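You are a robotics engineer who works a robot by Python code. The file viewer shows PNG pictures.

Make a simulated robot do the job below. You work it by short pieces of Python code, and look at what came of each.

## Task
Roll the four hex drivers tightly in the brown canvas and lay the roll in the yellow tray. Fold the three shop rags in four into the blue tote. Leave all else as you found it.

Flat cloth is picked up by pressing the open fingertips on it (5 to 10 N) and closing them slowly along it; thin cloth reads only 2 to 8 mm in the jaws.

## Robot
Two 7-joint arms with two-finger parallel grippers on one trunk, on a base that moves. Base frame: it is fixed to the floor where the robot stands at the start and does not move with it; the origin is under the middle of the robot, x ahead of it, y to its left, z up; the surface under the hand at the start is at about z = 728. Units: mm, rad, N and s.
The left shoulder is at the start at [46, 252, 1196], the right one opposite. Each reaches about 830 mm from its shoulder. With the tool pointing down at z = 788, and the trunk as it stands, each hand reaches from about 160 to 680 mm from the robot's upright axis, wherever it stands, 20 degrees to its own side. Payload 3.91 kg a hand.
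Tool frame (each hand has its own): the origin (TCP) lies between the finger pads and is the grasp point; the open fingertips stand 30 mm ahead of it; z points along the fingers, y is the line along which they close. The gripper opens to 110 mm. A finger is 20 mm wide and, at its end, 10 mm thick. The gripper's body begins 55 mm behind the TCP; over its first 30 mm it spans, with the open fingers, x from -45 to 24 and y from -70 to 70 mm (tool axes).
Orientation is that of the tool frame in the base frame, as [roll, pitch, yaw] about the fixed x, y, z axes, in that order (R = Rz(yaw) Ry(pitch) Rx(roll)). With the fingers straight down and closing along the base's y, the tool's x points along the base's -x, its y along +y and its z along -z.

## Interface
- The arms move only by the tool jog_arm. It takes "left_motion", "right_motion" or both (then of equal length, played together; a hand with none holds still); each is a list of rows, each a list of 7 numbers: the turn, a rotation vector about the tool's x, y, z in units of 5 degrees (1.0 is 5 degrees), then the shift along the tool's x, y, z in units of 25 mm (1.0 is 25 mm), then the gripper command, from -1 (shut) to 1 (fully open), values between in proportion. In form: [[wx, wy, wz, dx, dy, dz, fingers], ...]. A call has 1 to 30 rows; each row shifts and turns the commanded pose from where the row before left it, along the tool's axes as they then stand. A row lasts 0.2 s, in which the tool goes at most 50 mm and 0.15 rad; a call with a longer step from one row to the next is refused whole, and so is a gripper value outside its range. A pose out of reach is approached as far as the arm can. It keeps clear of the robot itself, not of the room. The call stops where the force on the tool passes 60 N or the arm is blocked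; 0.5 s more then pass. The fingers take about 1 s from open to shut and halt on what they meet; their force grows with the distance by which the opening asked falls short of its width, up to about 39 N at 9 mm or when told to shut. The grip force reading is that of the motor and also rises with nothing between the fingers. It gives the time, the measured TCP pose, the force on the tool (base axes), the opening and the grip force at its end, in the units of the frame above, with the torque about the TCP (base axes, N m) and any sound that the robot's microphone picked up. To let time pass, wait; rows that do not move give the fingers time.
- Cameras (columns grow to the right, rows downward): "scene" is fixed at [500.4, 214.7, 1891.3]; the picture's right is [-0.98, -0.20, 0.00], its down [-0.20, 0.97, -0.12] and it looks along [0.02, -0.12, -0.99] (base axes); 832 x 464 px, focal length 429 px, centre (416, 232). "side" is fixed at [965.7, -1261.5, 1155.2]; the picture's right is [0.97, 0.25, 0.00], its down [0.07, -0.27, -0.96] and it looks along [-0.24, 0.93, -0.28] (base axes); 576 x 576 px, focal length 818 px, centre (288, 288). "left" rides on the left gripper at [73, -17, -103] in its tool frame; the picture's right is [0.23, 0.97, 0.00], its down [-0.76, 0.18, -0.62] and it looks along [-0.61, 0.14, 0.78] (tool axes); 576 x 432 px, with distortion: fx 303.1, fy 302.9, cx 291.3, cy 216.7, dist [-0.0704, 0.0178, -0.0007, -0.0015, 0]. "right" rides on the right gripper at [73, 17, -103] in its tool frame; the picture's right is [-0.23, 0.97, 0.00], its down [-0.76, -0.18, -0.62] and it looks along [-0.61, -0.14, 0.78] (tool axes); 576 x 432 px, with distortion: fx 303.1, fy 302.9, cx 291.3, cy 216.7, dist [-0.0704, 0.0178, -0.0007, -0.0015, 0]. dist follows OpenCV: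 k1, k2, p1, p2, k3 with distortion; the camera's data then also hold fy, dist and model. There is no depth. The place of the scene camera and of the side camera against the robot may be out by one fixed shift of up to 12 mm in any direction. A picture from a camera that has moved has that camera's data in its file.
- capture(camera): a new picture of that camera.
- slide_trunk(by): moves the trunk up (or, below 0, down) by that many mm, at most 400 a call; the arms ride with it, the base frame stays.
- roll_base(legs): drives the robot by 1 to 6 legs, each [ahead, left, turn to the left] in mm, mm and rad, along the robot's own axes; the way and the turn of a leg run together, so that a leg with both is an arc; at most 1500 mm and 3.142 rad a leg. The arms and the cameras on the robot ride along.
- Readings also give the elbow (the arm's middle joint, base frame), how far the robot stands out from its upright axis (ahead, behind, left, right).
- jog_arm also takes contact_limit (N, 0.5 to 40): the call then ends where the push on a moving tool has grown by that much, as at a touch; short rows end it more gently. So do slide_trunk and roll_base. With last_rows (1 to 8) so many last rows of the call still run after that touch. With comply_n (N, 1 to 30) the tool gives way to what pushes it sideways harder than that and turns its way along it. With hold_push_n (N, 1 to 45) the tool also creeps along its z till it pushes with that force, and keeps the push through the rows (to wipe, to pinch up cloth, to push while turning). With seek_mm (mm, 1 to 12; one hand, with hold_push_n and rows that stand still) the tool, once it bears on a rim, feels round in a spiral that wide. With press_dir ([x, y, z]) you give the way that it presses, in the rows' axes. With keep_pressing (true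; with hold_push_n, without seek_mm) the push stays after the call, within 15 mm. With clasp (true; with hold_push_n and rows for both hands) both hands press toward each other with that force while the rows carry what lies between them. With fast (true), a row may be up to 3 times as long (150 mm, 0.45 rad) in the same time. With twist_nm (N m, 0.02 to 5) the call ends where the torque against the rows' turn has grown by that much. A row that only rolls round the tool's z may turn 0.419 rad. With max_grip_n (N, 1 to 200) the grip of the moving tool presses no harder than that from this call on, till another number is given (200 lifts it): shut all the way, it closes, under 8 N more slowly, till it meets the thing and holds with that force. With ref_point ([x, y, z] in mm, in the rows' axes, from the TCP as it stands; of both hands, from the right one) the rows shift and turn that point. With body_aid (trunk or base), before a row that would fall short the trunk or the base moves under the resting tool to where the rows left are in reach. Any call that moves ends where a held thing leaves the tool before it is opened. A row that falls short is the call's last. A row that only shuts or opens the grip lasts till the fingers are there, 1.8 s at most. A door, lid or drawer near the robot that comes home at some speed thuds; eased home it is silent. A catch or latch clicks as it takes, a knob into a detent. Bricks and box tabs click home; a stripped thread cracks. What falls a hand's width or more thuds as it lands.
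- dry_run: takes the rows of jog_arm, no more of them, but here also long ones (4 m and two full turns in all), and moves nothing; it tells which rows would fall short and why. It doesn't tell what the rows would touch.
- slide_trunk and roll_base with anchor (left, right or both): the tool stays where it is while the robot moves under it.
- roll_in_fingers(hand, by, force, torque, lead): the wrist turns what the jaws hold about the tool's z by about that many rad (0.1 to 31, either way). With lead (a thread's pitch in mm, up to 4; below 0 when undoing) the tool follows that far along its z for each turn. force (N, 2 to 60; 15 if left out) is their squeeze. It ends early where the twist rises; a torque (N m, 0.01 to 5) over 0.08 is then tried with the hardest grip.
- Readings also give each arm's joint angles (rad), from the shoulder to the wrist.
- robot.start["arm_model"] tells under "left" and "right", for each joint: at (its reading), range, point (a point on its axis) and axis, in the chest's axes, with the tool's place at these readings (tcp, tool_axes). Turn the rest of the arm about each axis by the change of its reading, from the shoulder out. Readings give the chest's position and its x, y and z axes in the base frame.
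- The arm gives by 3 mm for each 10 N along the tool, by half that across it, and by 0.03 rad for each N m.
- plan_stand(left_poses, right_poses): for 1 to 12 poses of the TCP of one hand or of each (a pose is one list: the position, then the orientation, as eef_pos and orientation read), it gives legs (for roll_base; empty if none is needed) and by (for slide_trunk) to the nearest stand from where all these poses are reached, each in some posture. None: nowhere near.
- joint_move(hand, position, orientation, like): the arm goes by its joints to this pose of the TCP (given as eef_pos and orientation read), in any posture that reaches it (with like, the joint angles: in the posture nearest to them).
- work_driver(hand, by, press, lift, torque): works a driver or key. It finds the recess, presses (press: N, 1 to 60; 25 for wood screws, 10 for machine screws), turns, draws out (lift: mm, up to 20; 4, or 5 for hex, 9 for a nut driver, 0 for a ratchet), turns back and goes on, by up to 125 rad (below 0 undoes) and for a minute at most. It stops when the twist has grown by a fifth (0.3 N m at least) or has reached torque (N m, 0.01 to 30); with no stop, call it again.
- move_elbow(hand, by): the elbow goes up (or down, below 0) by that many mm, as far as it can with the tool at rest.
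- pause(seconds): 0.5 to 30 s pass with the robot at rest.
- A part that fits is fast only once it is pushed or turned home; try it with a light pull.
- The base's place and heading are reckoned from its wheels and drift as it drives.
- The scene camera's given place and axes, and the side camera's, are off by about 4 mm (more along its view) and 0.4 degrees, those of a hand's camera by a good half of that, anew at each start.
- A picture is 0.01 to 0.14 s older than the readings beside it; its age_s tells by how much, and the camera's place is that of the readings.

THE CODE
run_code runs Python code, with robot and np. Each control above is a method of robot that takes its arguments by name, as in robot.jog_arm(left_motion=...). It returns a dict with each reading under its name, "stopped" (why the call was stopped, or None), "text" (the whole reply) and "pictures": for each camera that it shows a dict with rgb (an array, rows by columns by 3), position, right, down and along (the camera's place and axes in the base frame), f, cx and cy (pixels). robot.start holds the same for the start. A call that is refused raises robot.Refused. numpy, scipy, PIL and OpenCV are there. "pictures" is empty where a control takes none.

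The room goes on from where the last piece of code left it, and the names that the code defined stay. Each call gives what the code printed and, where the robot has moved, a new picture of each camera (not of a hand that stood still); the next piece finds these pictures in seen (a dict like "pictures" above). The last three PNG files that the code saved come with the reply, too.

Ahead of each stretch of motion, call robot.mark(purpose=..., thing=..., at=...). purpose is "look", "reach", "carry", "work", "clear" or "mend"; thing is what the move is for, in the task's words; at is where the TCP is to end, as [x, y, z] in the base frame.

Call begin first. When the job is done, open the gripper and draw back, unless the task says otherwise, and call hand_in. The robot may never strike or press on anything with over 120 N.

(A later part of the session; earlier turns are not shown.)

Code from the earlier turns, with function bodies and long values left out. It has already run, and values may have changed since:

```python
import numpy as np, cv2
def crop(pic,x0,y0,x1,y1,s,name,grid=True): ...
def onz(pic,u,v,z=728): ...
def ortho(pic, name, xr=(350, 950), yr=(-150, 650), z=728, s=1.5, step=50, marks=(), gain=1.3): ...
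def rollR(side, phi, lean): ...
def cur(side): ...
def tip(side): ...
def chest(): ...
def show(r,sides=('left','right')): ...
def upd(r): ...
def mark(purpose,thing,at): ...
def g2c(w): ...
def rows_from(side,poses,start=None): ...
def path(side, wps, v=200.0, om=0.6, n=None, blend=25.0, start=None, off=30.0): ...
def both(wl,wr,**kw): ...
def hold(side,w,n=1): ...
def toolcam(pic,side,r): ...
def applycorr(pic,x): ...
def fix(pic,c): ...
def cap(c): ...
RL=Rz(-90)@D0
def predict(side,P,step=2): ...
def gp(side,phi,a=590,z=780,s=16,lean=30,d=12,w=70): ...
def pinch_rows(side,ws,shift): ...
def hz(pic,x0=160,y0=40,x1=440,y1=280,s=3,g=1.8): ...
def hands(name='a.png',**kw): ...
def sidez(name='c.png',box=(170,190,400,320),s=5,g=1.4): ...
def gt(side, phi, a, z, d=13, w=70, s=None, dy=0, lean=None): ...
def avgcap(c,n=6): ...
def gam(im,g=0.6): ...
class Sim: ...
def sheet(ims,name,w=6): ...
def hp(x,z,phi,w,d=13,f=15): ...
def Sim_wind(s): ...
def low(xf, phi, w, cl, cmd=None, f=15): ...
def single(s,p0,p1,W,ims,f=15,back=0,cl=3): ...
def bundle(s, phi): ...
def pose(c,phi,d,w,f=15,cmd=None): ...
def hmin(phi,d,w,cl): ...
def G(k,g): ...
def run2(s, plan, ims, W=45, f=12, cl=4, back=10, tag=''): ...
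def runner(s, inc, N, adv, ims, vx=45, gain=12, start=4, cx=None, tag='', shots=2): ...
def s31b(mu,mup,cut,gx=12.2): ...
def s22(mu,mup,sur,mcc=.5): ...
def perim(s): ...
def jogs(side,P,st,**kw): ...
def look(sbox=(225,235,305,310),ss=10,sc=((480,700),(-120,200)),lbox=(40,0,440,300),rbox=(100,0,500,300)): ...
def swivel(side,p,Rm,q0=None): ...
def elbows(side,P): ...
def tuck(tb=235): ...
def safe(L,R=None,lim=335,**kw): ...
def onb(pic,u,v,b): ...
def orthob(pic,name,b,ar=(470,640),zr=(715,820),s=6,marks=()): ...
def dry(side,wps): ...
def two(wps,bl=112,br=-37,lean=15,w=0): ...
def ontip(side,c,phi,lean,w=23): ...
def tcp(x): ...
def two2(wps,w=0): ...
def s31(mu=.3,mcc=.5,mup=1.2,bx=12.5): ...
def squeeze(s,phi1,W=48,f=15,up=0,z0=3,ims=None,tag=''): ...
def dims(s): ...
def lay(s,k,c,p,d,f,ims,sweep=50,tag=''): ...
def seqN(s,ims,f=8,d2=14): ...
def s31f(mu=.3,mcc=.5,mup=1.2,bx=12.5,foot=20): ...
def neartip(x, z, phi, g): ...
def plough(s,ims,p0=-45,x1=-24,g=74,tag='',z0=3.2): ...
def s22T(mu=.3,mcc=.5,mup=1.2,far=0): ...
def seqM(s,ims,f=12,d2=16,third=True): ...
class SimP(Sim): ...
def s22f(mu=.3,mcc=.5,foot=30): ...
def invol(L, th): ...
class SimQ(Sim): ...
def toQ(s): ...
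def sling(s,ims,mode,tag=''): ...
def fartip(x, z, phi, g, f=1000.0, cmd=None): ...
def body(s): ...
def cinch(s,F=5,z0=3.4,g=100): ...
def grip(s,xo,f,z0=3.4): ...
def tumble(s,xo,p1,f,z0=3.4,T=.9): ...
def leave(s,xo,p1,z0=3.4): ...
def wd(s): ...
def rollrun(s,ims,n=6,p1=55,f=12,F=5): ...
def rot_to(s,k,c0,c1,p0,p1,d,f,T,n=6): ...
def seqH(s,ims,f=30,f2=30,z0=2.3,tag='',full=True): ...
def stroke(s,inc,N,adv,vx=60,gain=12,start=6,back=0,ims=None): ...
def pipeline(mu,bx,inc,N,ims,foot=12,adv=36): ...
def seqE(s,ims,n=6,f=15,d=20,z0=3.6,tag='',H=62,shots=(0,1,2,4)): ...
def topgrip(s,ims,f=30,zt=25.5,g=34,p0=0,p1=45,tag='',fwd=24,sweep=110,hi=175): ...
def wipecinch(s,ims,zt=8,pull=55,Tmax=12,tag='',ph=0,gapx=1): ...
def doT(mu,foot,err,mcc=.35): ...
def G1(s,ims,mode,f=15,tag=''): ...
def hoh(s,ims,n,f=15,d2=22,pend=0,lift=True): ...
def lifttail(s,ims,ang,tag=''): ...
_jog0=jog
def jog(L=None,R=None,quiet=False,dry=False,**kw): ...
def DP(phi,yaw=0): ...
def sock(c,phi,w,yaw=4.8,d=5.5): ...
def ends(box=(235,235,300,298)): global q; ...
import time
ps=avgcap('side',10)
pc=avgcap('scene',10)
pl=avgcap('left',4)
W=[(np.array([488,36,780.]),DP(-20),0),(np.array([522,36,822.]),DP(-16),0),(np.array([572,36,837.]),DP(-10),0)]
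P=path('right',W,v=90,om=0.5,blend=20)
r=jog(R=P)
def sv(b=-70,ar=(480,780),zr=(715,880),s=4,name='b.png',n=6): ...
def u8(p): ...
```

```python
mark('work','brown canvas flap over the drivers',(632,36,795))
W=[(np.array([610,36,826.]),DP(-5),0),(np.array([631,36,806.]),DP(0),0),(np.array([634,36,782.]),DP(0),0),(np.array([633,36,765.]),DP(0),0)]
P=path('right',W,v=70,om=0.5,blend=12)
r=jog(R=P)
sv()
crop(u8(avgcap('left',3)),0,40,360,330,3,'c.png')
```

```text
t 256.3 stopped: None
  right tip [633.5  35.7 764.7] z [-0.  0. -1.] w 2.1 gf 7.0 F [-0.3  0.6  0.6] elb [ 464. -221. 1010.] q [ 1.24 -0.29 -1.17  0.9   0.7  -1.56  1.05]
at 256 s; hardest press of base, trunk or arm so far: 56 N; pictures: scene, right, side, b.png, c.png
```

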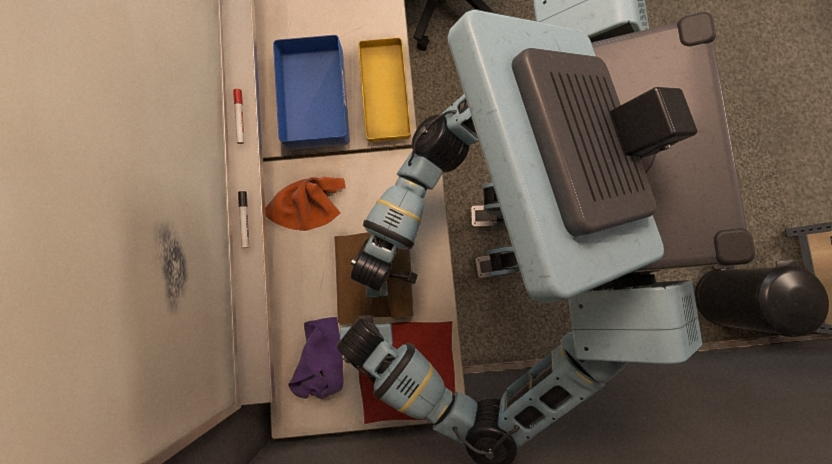

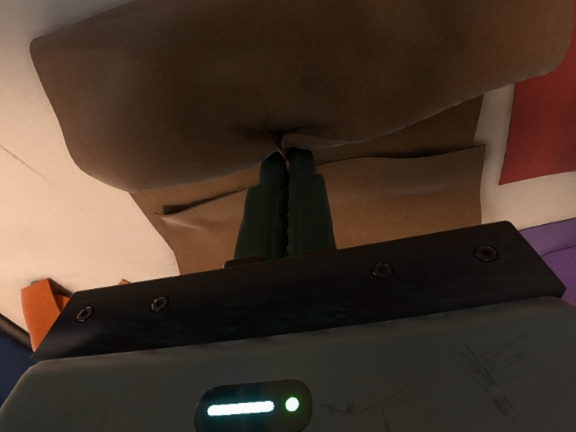

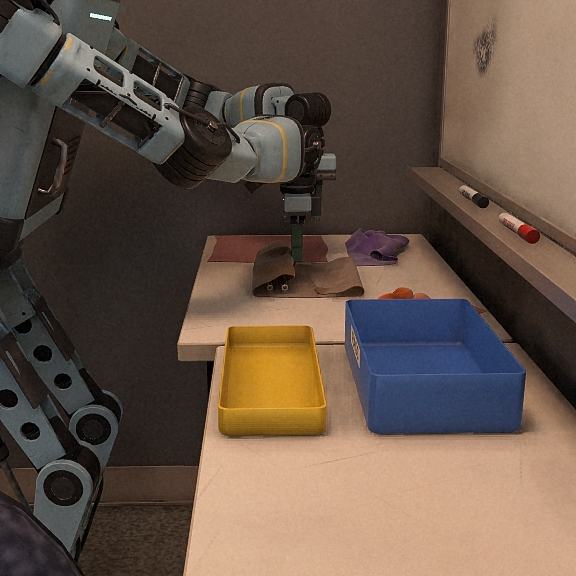

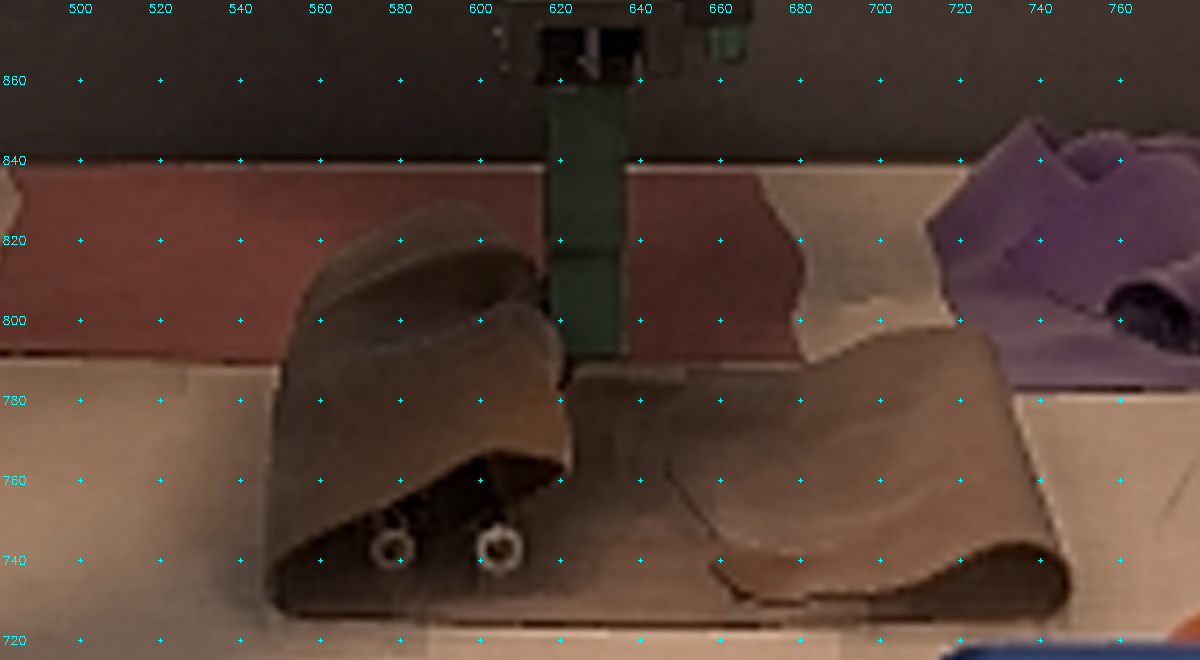

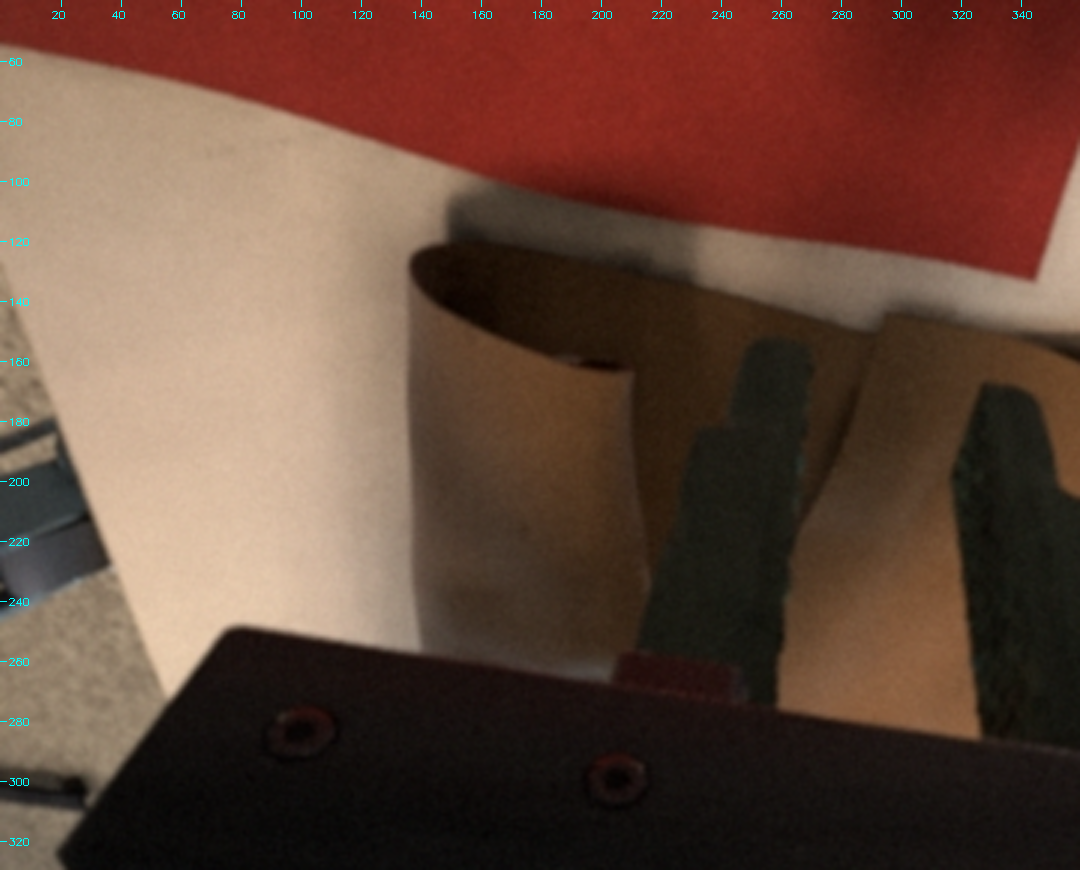

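```python
mark('work','brown canvas flap over the drivers',(631,36,777))
P=path('right',[(np.array([631,36,747.]),DP(0),0)],v=40)
r=jog(R=P)
sv(zr=(715,840))
crop(u8(avgcap('right',3)),0,0,576,260,2,'c.png')
```

```text
t 257.6 stopped: None
  right tip [631.2  35.5 747.1] z [ 0.   -0.01 -1.  ] w 2.1 gf 6.9 F [0.  0.4 0.4] elb [ 458. -216. 1007.] q [ 1.23 -0.31 -1.18  0.84  0.69 -1.52  1.04]
at 258 s; hardest press of base, trunk or arm so far: 56 N; pictures: scene, right, side, b.png, c.png
```

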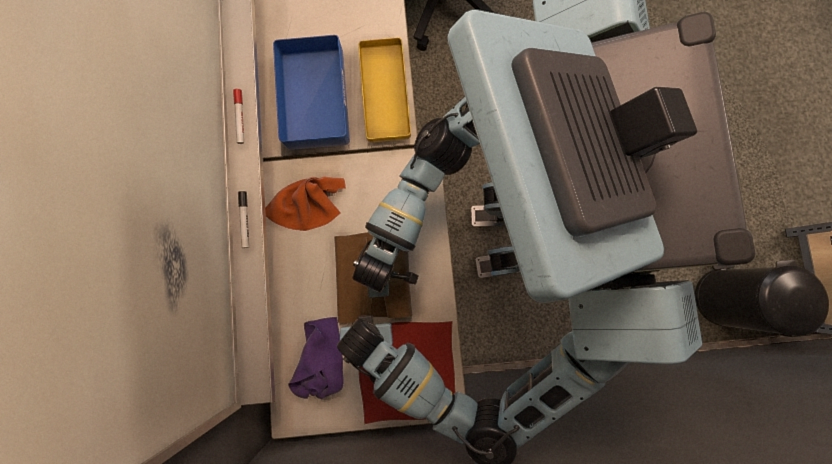

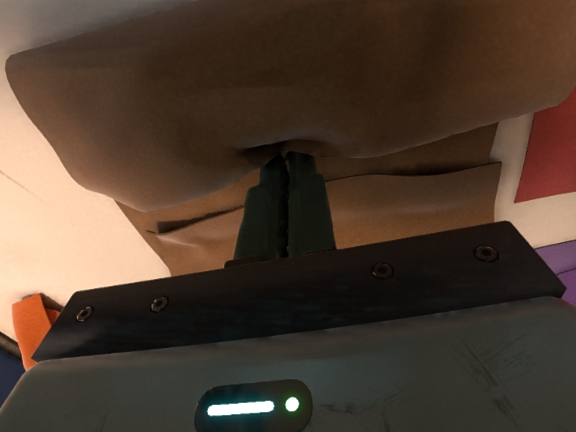

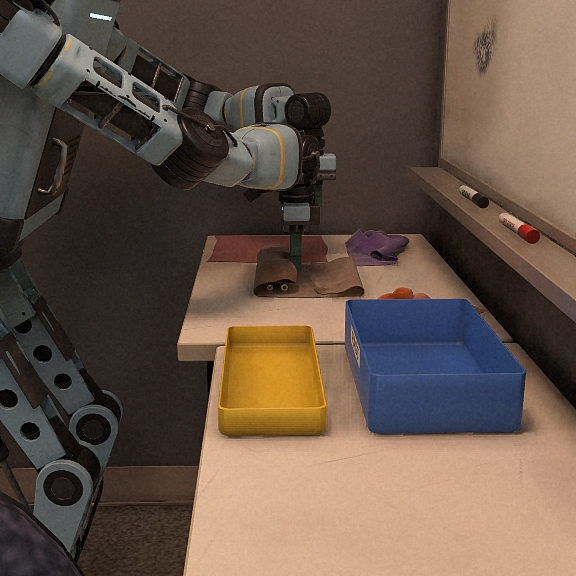

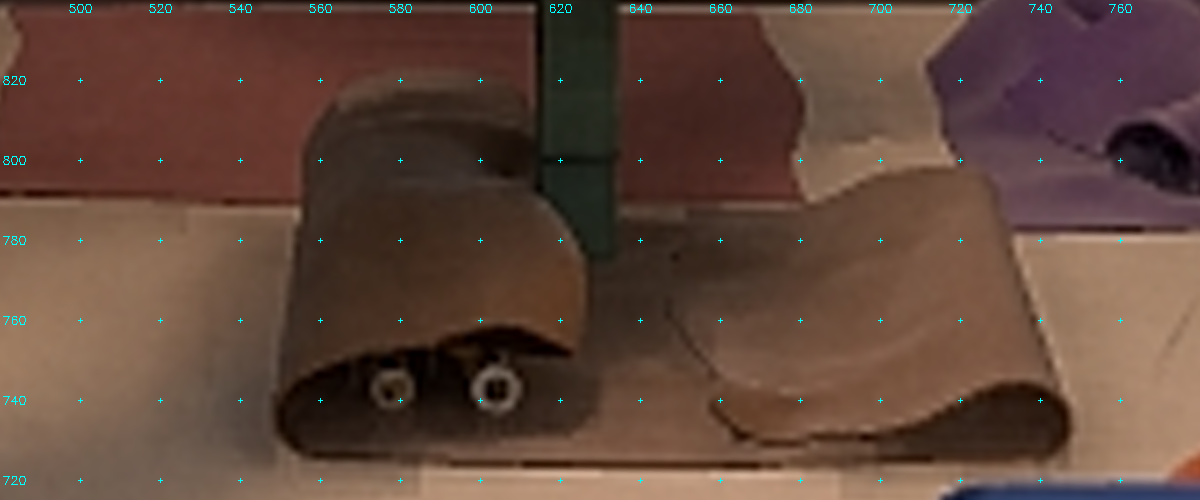

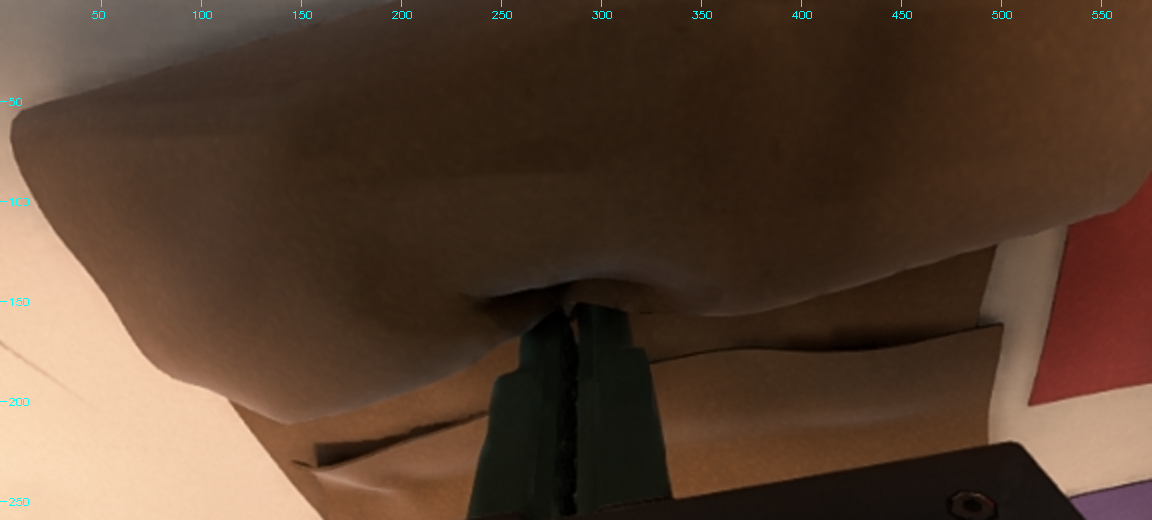

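```python
print(np.round(rollR('right',0,15),3)); print(np.round(rollR('left',0,0),3)); print(np.round(rollR('right',-20,15),3))
print(ontip('right',np.array([682,-32,740.]),0,15,w=26))
print(ontip('left',np.array([682,107,740.]),0,0,w=26))
print(two2([(682,750,0,107,15,0)],w=26))
print(pinch_rows('left',[22,18],0) if False else '')
import dis
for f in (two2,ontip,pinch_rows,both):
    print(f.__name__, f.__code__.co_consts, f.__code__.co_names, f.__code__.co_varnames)
```

```text
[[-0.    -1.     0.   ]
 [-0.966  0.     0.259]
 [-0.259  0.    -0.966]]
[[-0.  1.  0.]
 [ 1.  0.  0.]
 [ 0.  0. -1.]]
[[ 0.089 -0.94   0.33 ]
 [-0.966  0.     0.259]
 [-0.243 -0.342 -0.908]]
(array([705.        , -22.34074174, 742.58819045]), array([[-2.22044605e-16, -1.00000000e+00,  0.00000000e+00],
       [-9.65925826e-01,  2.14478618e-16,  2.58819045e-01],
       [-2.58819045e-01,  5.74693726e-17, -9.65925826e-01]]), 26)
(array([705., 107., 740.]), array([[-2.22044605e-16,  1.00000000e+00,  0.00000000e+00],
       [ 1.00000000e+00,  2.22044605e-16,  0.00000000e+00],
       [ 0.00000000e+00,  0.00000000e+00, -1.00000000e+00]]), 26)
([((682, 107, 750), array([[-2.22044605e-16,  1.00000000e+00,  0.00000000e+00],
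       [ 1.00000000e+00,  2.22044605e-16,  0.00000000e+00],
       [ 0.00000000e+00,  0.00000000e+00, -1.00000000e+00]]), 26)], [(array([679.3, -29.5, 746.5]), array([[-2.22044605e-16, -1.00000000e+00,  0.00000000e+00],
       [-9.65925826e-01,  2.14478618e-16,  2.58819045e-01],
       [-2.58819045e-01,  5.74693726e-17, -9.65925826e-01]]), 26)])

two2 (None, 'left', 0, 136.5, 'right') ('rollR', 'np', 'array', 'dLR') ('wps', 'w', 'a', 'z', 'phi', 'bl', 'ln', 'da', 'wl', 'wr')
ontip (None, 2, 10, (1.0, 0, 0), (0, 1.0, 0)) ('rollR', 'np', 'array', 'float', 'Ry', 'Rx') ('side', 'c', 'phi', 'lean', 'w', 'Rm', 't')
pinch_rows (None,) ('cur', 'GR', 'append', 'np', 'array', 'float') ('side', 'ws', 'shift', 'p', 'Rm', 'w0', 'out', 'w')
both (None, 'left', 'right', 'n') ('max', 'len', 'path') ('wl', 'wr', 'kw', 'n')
at 258 s; hardest press of base, trunk or arm so far: 56 N; pictures: none, as the robot has not moved
```

```python
def setw(P,ws):
    if np.isscalar(ws): ws=[ws]*len(P)
    return [(p,R,w_) for (p,R,_),w_ in zip(P,ws)]
def hull(p,R,side):
    pts=[]
    for x in np.linspace(-45,24,4):
        for y in np.linspace(-70,70,7):
            for z in (-55,-85): pts.append((x,y,z))
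    for x in (-35,0,35):
        for y in (-35,0,35):
            for z in (-120,-160,-200): pts.append((x,y,z))
    cy=-17 if side=='left' else 17
    for dx in (-15,15):
        for dy in (-20,20):
            for dz in (-15,15): pts.append((73+dx,cy+dy,-103+dz))
    for z in (30,0,-30):
        for y in (-25,25):
            for x in (-10,10): pts.append((x,y,z))
    return p+np.array(pts,float)@R.T
def gap(PL,PR):
    out=[]
    for (p,R,_),(q,S,_) in zip(PL,PR):
        A=hull(p,R,'left');B=hull(q,S,'right')
        out.append(np.sqrt(((A[:,None]-B[None])**2).sum(-1)).min())
    return np.round(out)
p0,R0=cur('right')
PR=[(p0,R0,24)]*3
PR+=setw(path('right',[(np.array([636,35,785.]),DP(0),24),(np.array([655,10,800.]),DP(0,25) ,26),(np.array([679.3,-29.5,757]),rollR('right',0,15),26)],v=110,om=0.65,blend=15),26)
print(np.round(DP(0,25),2),np.round(DP(0,90),2))
n=len(PR)
PLm=setw(path('left',[(np.array([672,135,800.]),RL,26),(np.array([682,107,760.5]),RL,26)],v=70,blend=15),26)
PL=hold('left',26,n-len(PLm))+PLm
print(n,len(PLm),gap(PL,PR),elbows('left',PL)[:,1].max())
r=jog(L=PL,R=PR,dry=True)
```

```text
[[-0.91 -0.42  0.  ]
 [-0.42  0.91  0.  ]
 [ 0.    0.   -1.  ]] [[-0. -1.  0.]
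 [-1.  0.  0.]
 [ 0.  0. -1.]]
19 8 [50. 50. 50. 41. 28. 26. 29. 35. 38. 44. 53. 55. 55. 53. 53. 57. 61. 67.
 70.] 367.19751219877895
dry 19 every row is in reach
at 258 s; hardest press of base, trunk or arm so far: 56 N; pictures: scene, side
```

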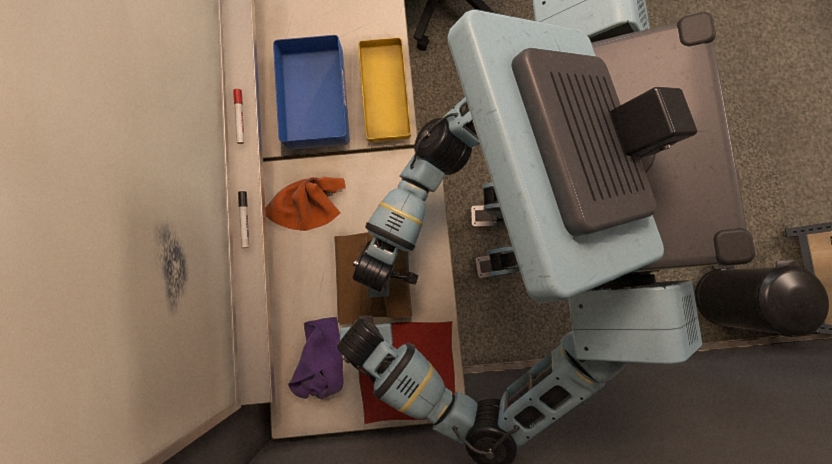

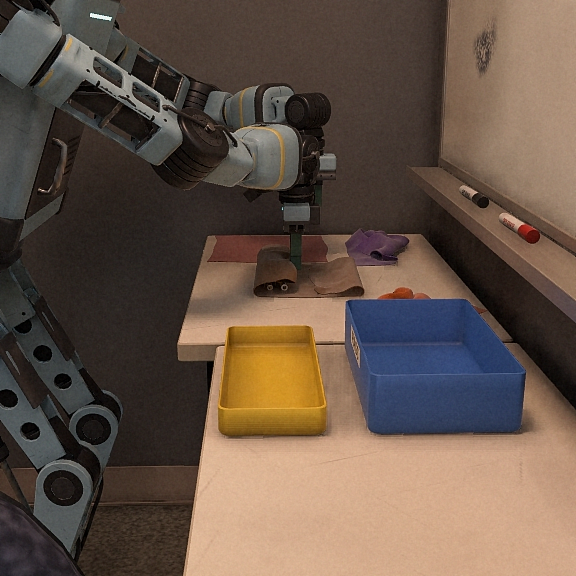

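```python
mark('reach','brown canvas tail',(679,-37,786))
r=jog(L=PL,R=PR)
sv(zr=(715,840))
pc=u8(avgcap('scene',6)); ortho(pc,'a.png',xr=(500,800),yr=(-130,210),z=740,s=3,step=20,gain=1.6)
```

```text
Traceback (most recent call last):
  File "code145", line 2, in <module>
    r=jog(L=PL,R=PR)
  File "code113", line 7, in jog
    if m.max()>max(372,min(b0,372)+3): raise RuntimeError(f'left elbow would reach b={m.max():.0f} at row {int(m.argmax())}')
                                       ^^^^^^^^^^^^^^^^^^^^^^^^^^^^^^^^^^^^^^^^^^^^^^^^^^^^^^^^^^^^^^^^^^^^^^^^^^^^^^^^^^^^^^
RuntimeError: left elbow would reach b=373 at row 5
at 258 s; hardest press of base, trunk or arm so far: 56 N; pictures: none, as the robot has not moved
```

```python
print(elbows('left',PL)[:,1].round())
r=_jog0(L=PL,R=PR)
sv(zr=(715,840))
pc=u8(avgcap('scene',6)); ortho(pc,'a.png',xr=(500,800),yr=(-130,210),z=740,s=3,step=20,gain=1.6)
```

```text
[367. 367. 367. 367. 367. 367. 367. 367. 367. 367. 367. 363. 353. 343.
 334. 326. 317. 308. 304.]
t 262.1 stopped: None
  left tip [682.1 107.1 760.5] z [ 0.  0. -1.] w 26.8 gf 0.1 F [ 0.4  0.5 -0.2] elb [ 445.  303. 1002.] q [ 1.18  0.52 -1.07  1.45  0.93 -1.56 -0.8 ]
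  right tip [678.8 -29.4 757.8] z [-0.    0.26 -0.96] w 24.2 gf 0.0 F [-0.6  0.6  0. ] elb [ 491. -329. 1010.] q [ 1.3   0.04 -1.27  1.1   1.06 -1.28 -0.61]
at 262 s; hardest press of base, trunk or arm so far: 56 N; pictures: scene, right, left, side, b.png, a.png
```

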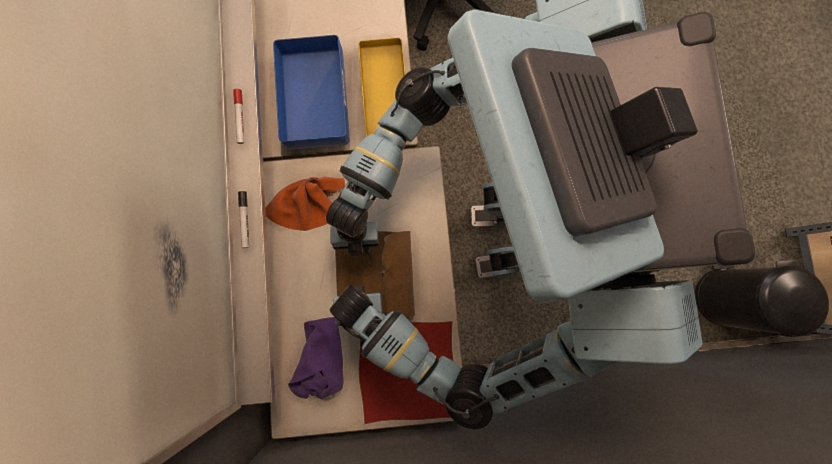

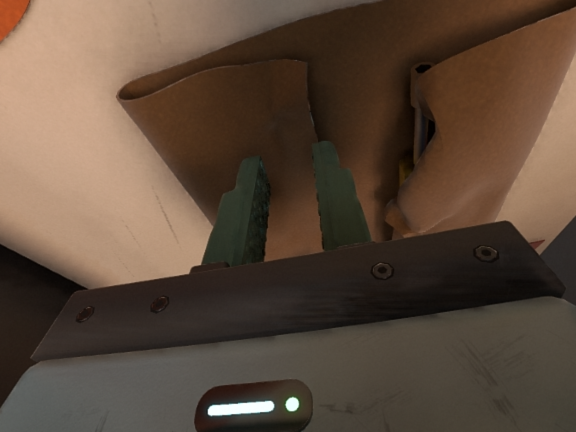

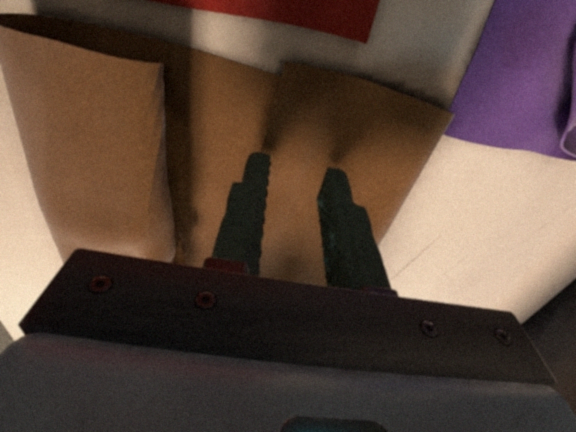

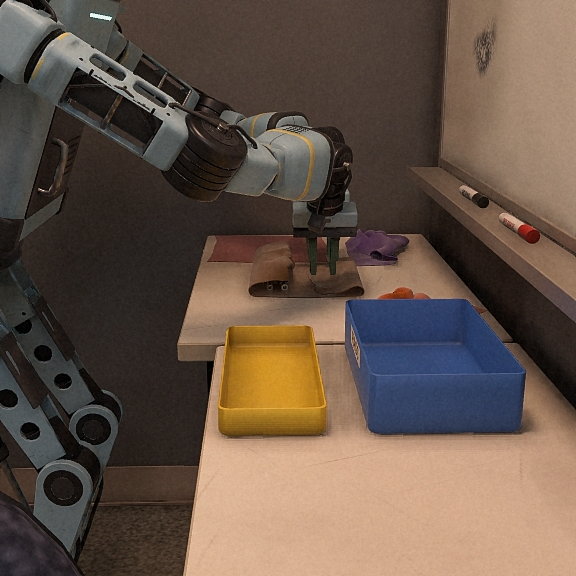

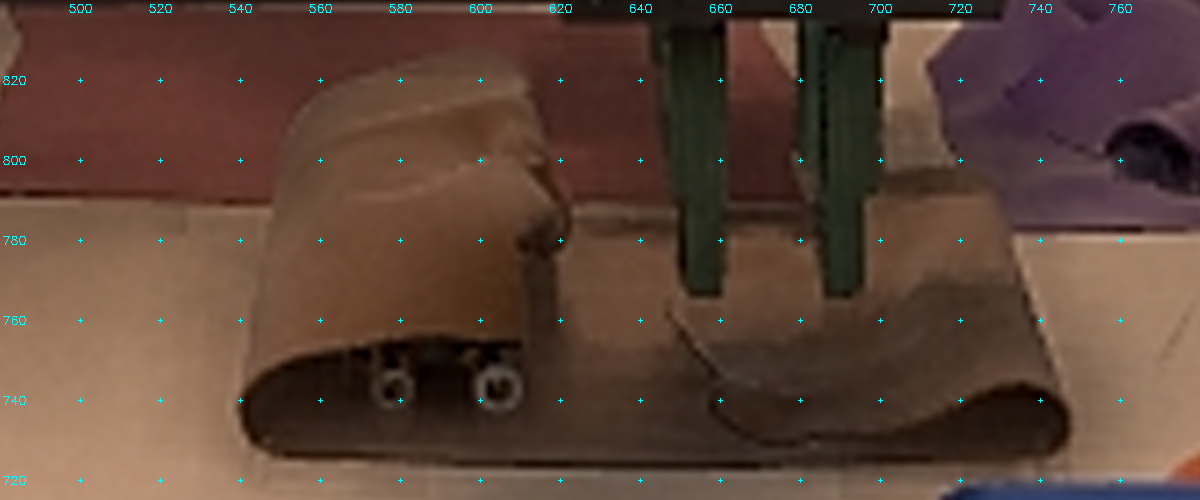

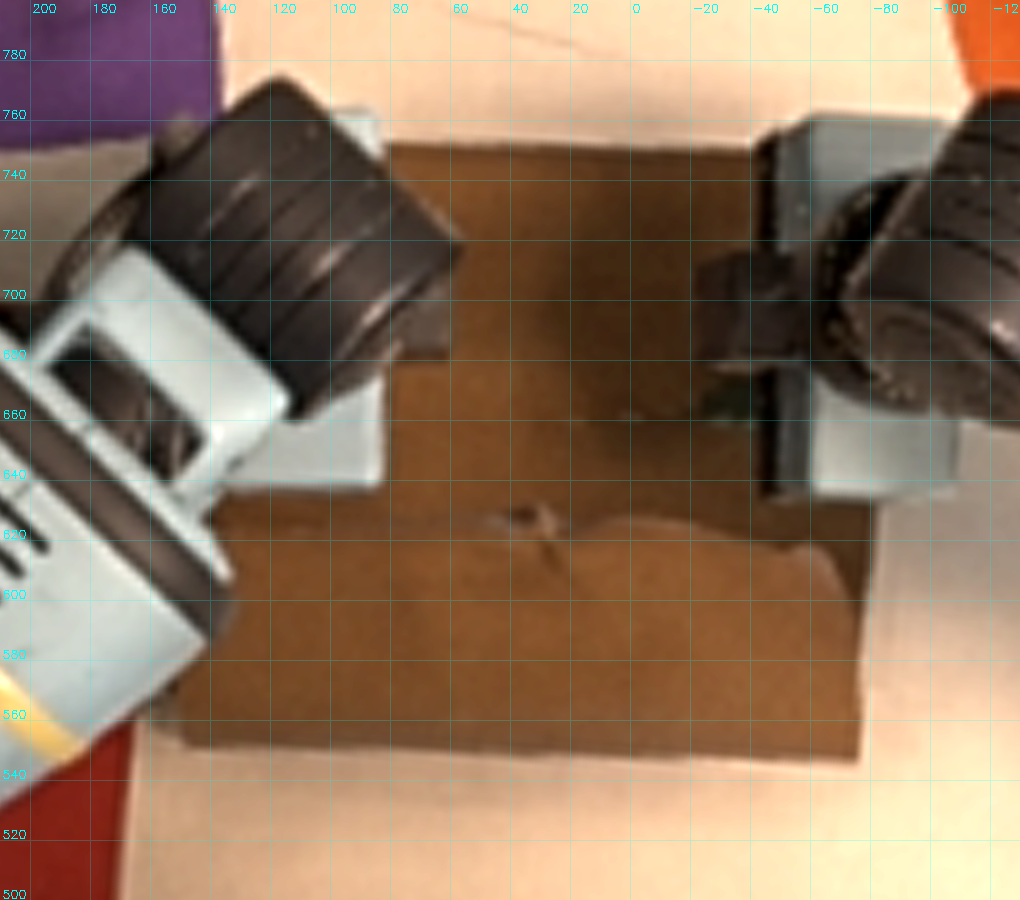

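```python
import io
def nowstate(mu=.3,mcc=.35):
    s=SimP(mu,mu,mu_cc=mcc);s.H[:,0]=1000
    P=np.array([[33,22],[32,38],[20,48],[-15,47],[-36,36],[-46,18],[-40,4],[-25,1],[450,1.]])
    L=np.r_[0,np.cumsum(np.linalg.norm(np.diff(P,axis=0),axis=1))];u=np.arange(s.n)*s.h
    s.x=np.interp(u,L,P[:,0])+1j*np.interp(u,L,P[:,1]);s.v[:]=0;s.go(.2);return s
def Tover(s,err):
    i=108;L=s.x[i].real-19
    s.pull(i,[invol(L-14,np.radians(a)) for a in (15,30,50,70)]+[invol(L+err,np.radians(a)) for a in (90,105,120,135,150,165,180,190,197)],v=300)
    s.go(.2)
t0=time.time();ims=[]
for mu,mcc,err in ((.3,.35,-12),(.15,.2,-12),(.3,.35,-2)):
    s=nowstate(mu,mcc);ims.append(s.img(0,'now'))
    Tover(s,err);ims.append(s.img(0,'T'))
    G1(s,ims,'plain');hoh(s,ims,3)
    print(time.time()-t0)
sheet(ims,'a.png',6)
```

```text
28.888991832733154
56.176451683044434
78.98037672042847
at 262 s; hardest press of base, trunk or arm so far: 56 N; pictures: a.png
```

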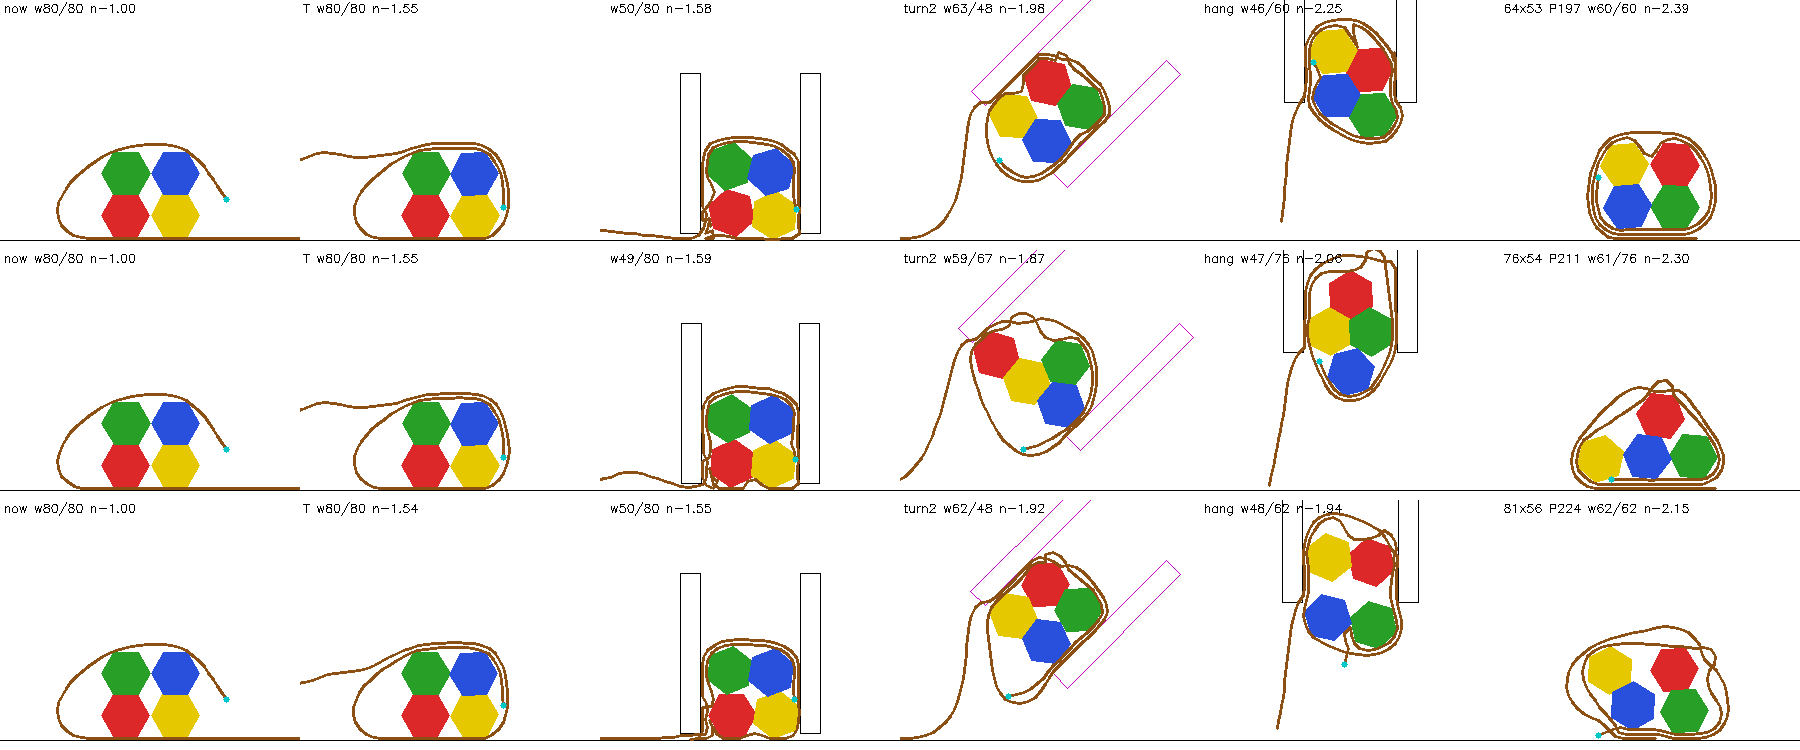

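```python
pr=u8(avgcap('right',6));pl=u8(avgcap('left',6));ps=u8(avgcap('side',10))
pr2=dict(pr,rgb=gam(pr['rgb'],0.6));pl2=dict(pl,rgb=gam(pl['rgb'],0.6));ps2=dict(ps,rgb=gam(ps['rgb'],0.6))
crop(pr2,290,0,576,250,4,'a.png');crop(pl2,0,0,300,270,4,'b.png');crop(ps2,240,235,320,305,12,'c.png')
```

```text
at 262 s; hardest press of base, trunk or arm so far: 56 N; pictures: a.png, b.png, c.png
```

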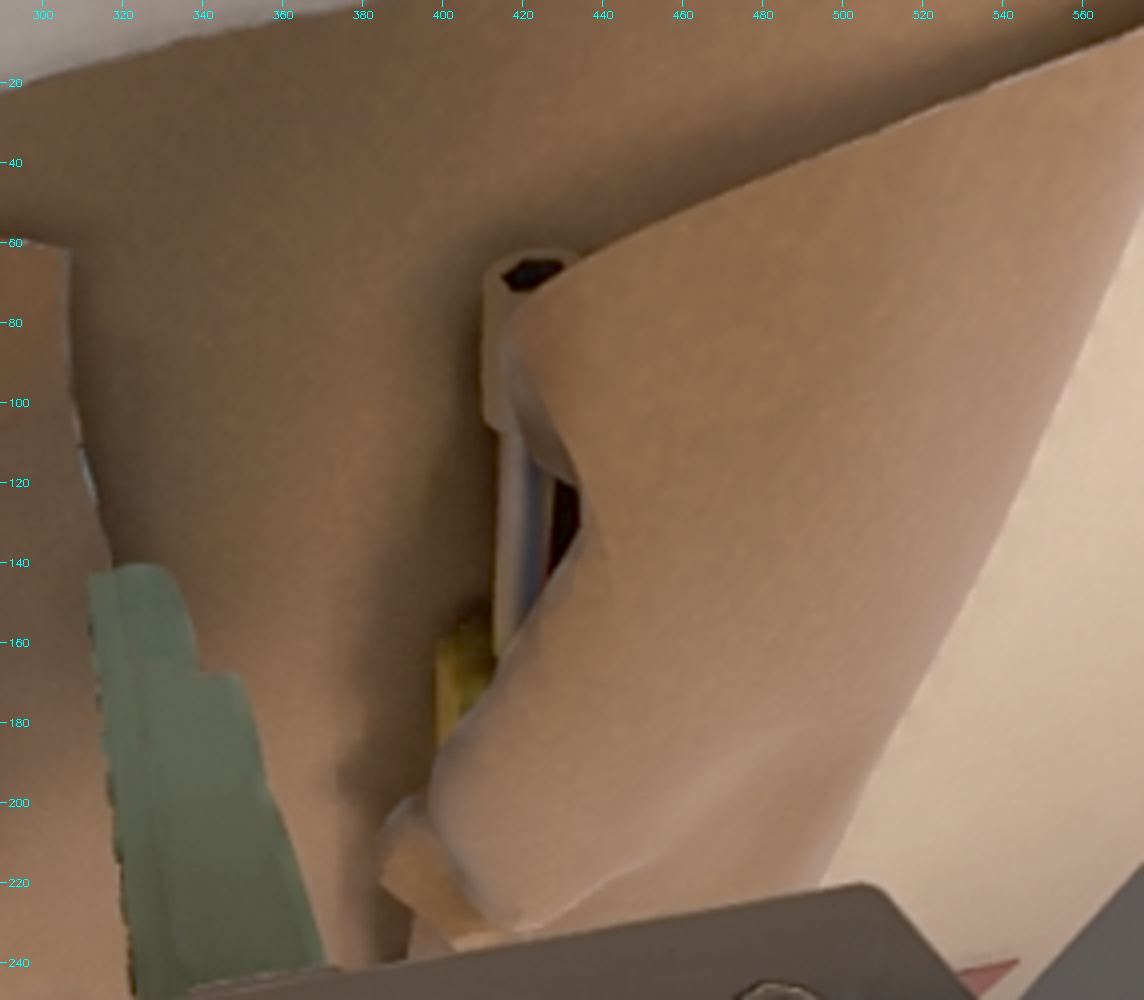

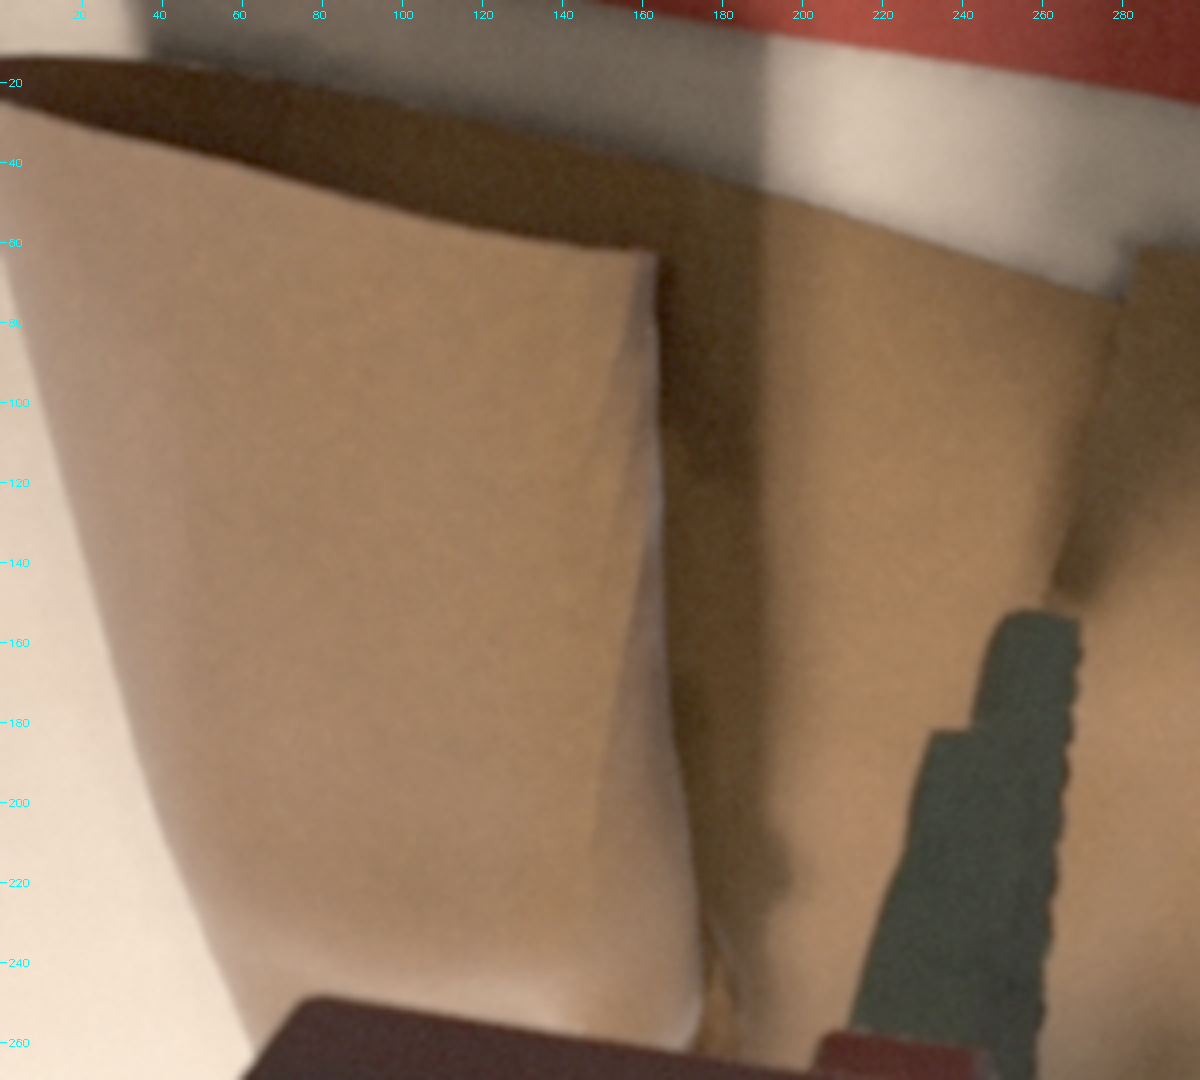

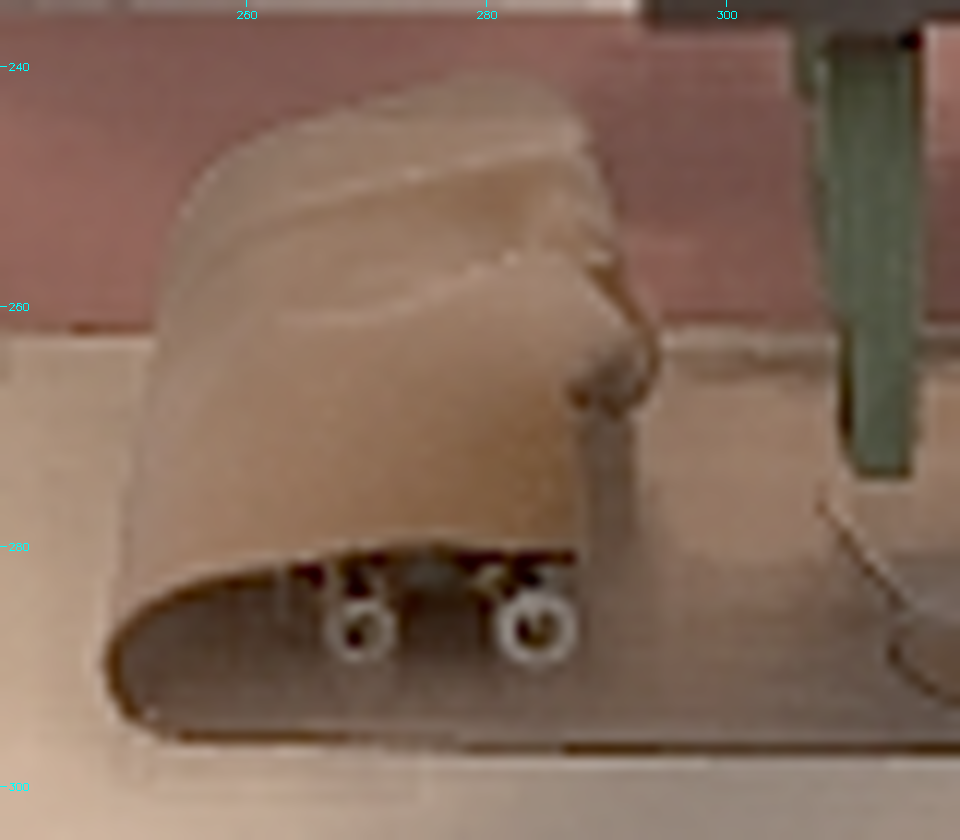

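```python
for uv in ((307,62),(309,100),(317,138),(250,62),(118,97)): print('R',uv,np.round(onz(pr,*uv,z=731),1))
for uv in ((283,61),(272,110),(264,148),(452,114)): print('L',uv,np.round(onz(pl,*uv,z=735),1))
```

```text
R (307, 62) [660.9 -64.6 731. ]
R (309, 100) [663.5 -45.2 731. ]
R (317, 138) [663.4 -20.2 731. ]
R (250, 62) [685.9 -71.1 731. ]
R (118, 97) [752.9 -71.8 731. ]
L (283, 61) [666.9 153.1 735. ]
L (272, 110) [666.3 129.  735. ]
L (264, 148) [665.9 107.1 735. ]
L (452, 114) [758.6 149.2 735. ]
at 262 s; hardest press of base, trunk or arm so far: 56 N; pictures: none, as the robot has not moved
```

```python
mark('reach','brown canvas tail',(683,-37,764))
PL,PR=both([(np.array([686,107,738.]),RL,26)],[(np.array([683,-29.5,735.5]),rollR('right',0,15),24)],v=60)
r=jog(L=PL,R=PR,quiet=True)
mark('work','brown canvas tail',(683,-37,761))
r=jog(L=pinch_rows('left',[26,26,26,22,18,14,0,0],0),R=pinch_rows('right',[24,24,24,21,17,13,0,0],0),hold_push_n=7)
sv(zr=(715,840))
```

```text
t 270.9 stopped: None
  left tip [686.3 107.  733.9] z [-0.   -0.01 -1.  ] w 1.8 gf 39.2 F [0.2 0.3 7.4] elb [444. 294. 994.] q [ 1.15  0.48 -1.08  1.36  0.92 -1.5  -0.84]
  right tip [682.3 -26.3 729.6] z [-0.    0.26 -0.97] w 1.8 gf 39.4 F [-1.   0.8  8.1] elb [ 486. -312. 1004.] q [ 1.28 -0.   -1.27  0.98  1.05 -1.22 -0.68]
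at 271 s; hardest press of base, trunk or arm so far: 56 N; pictures: scene, right, left, side, b.png
```

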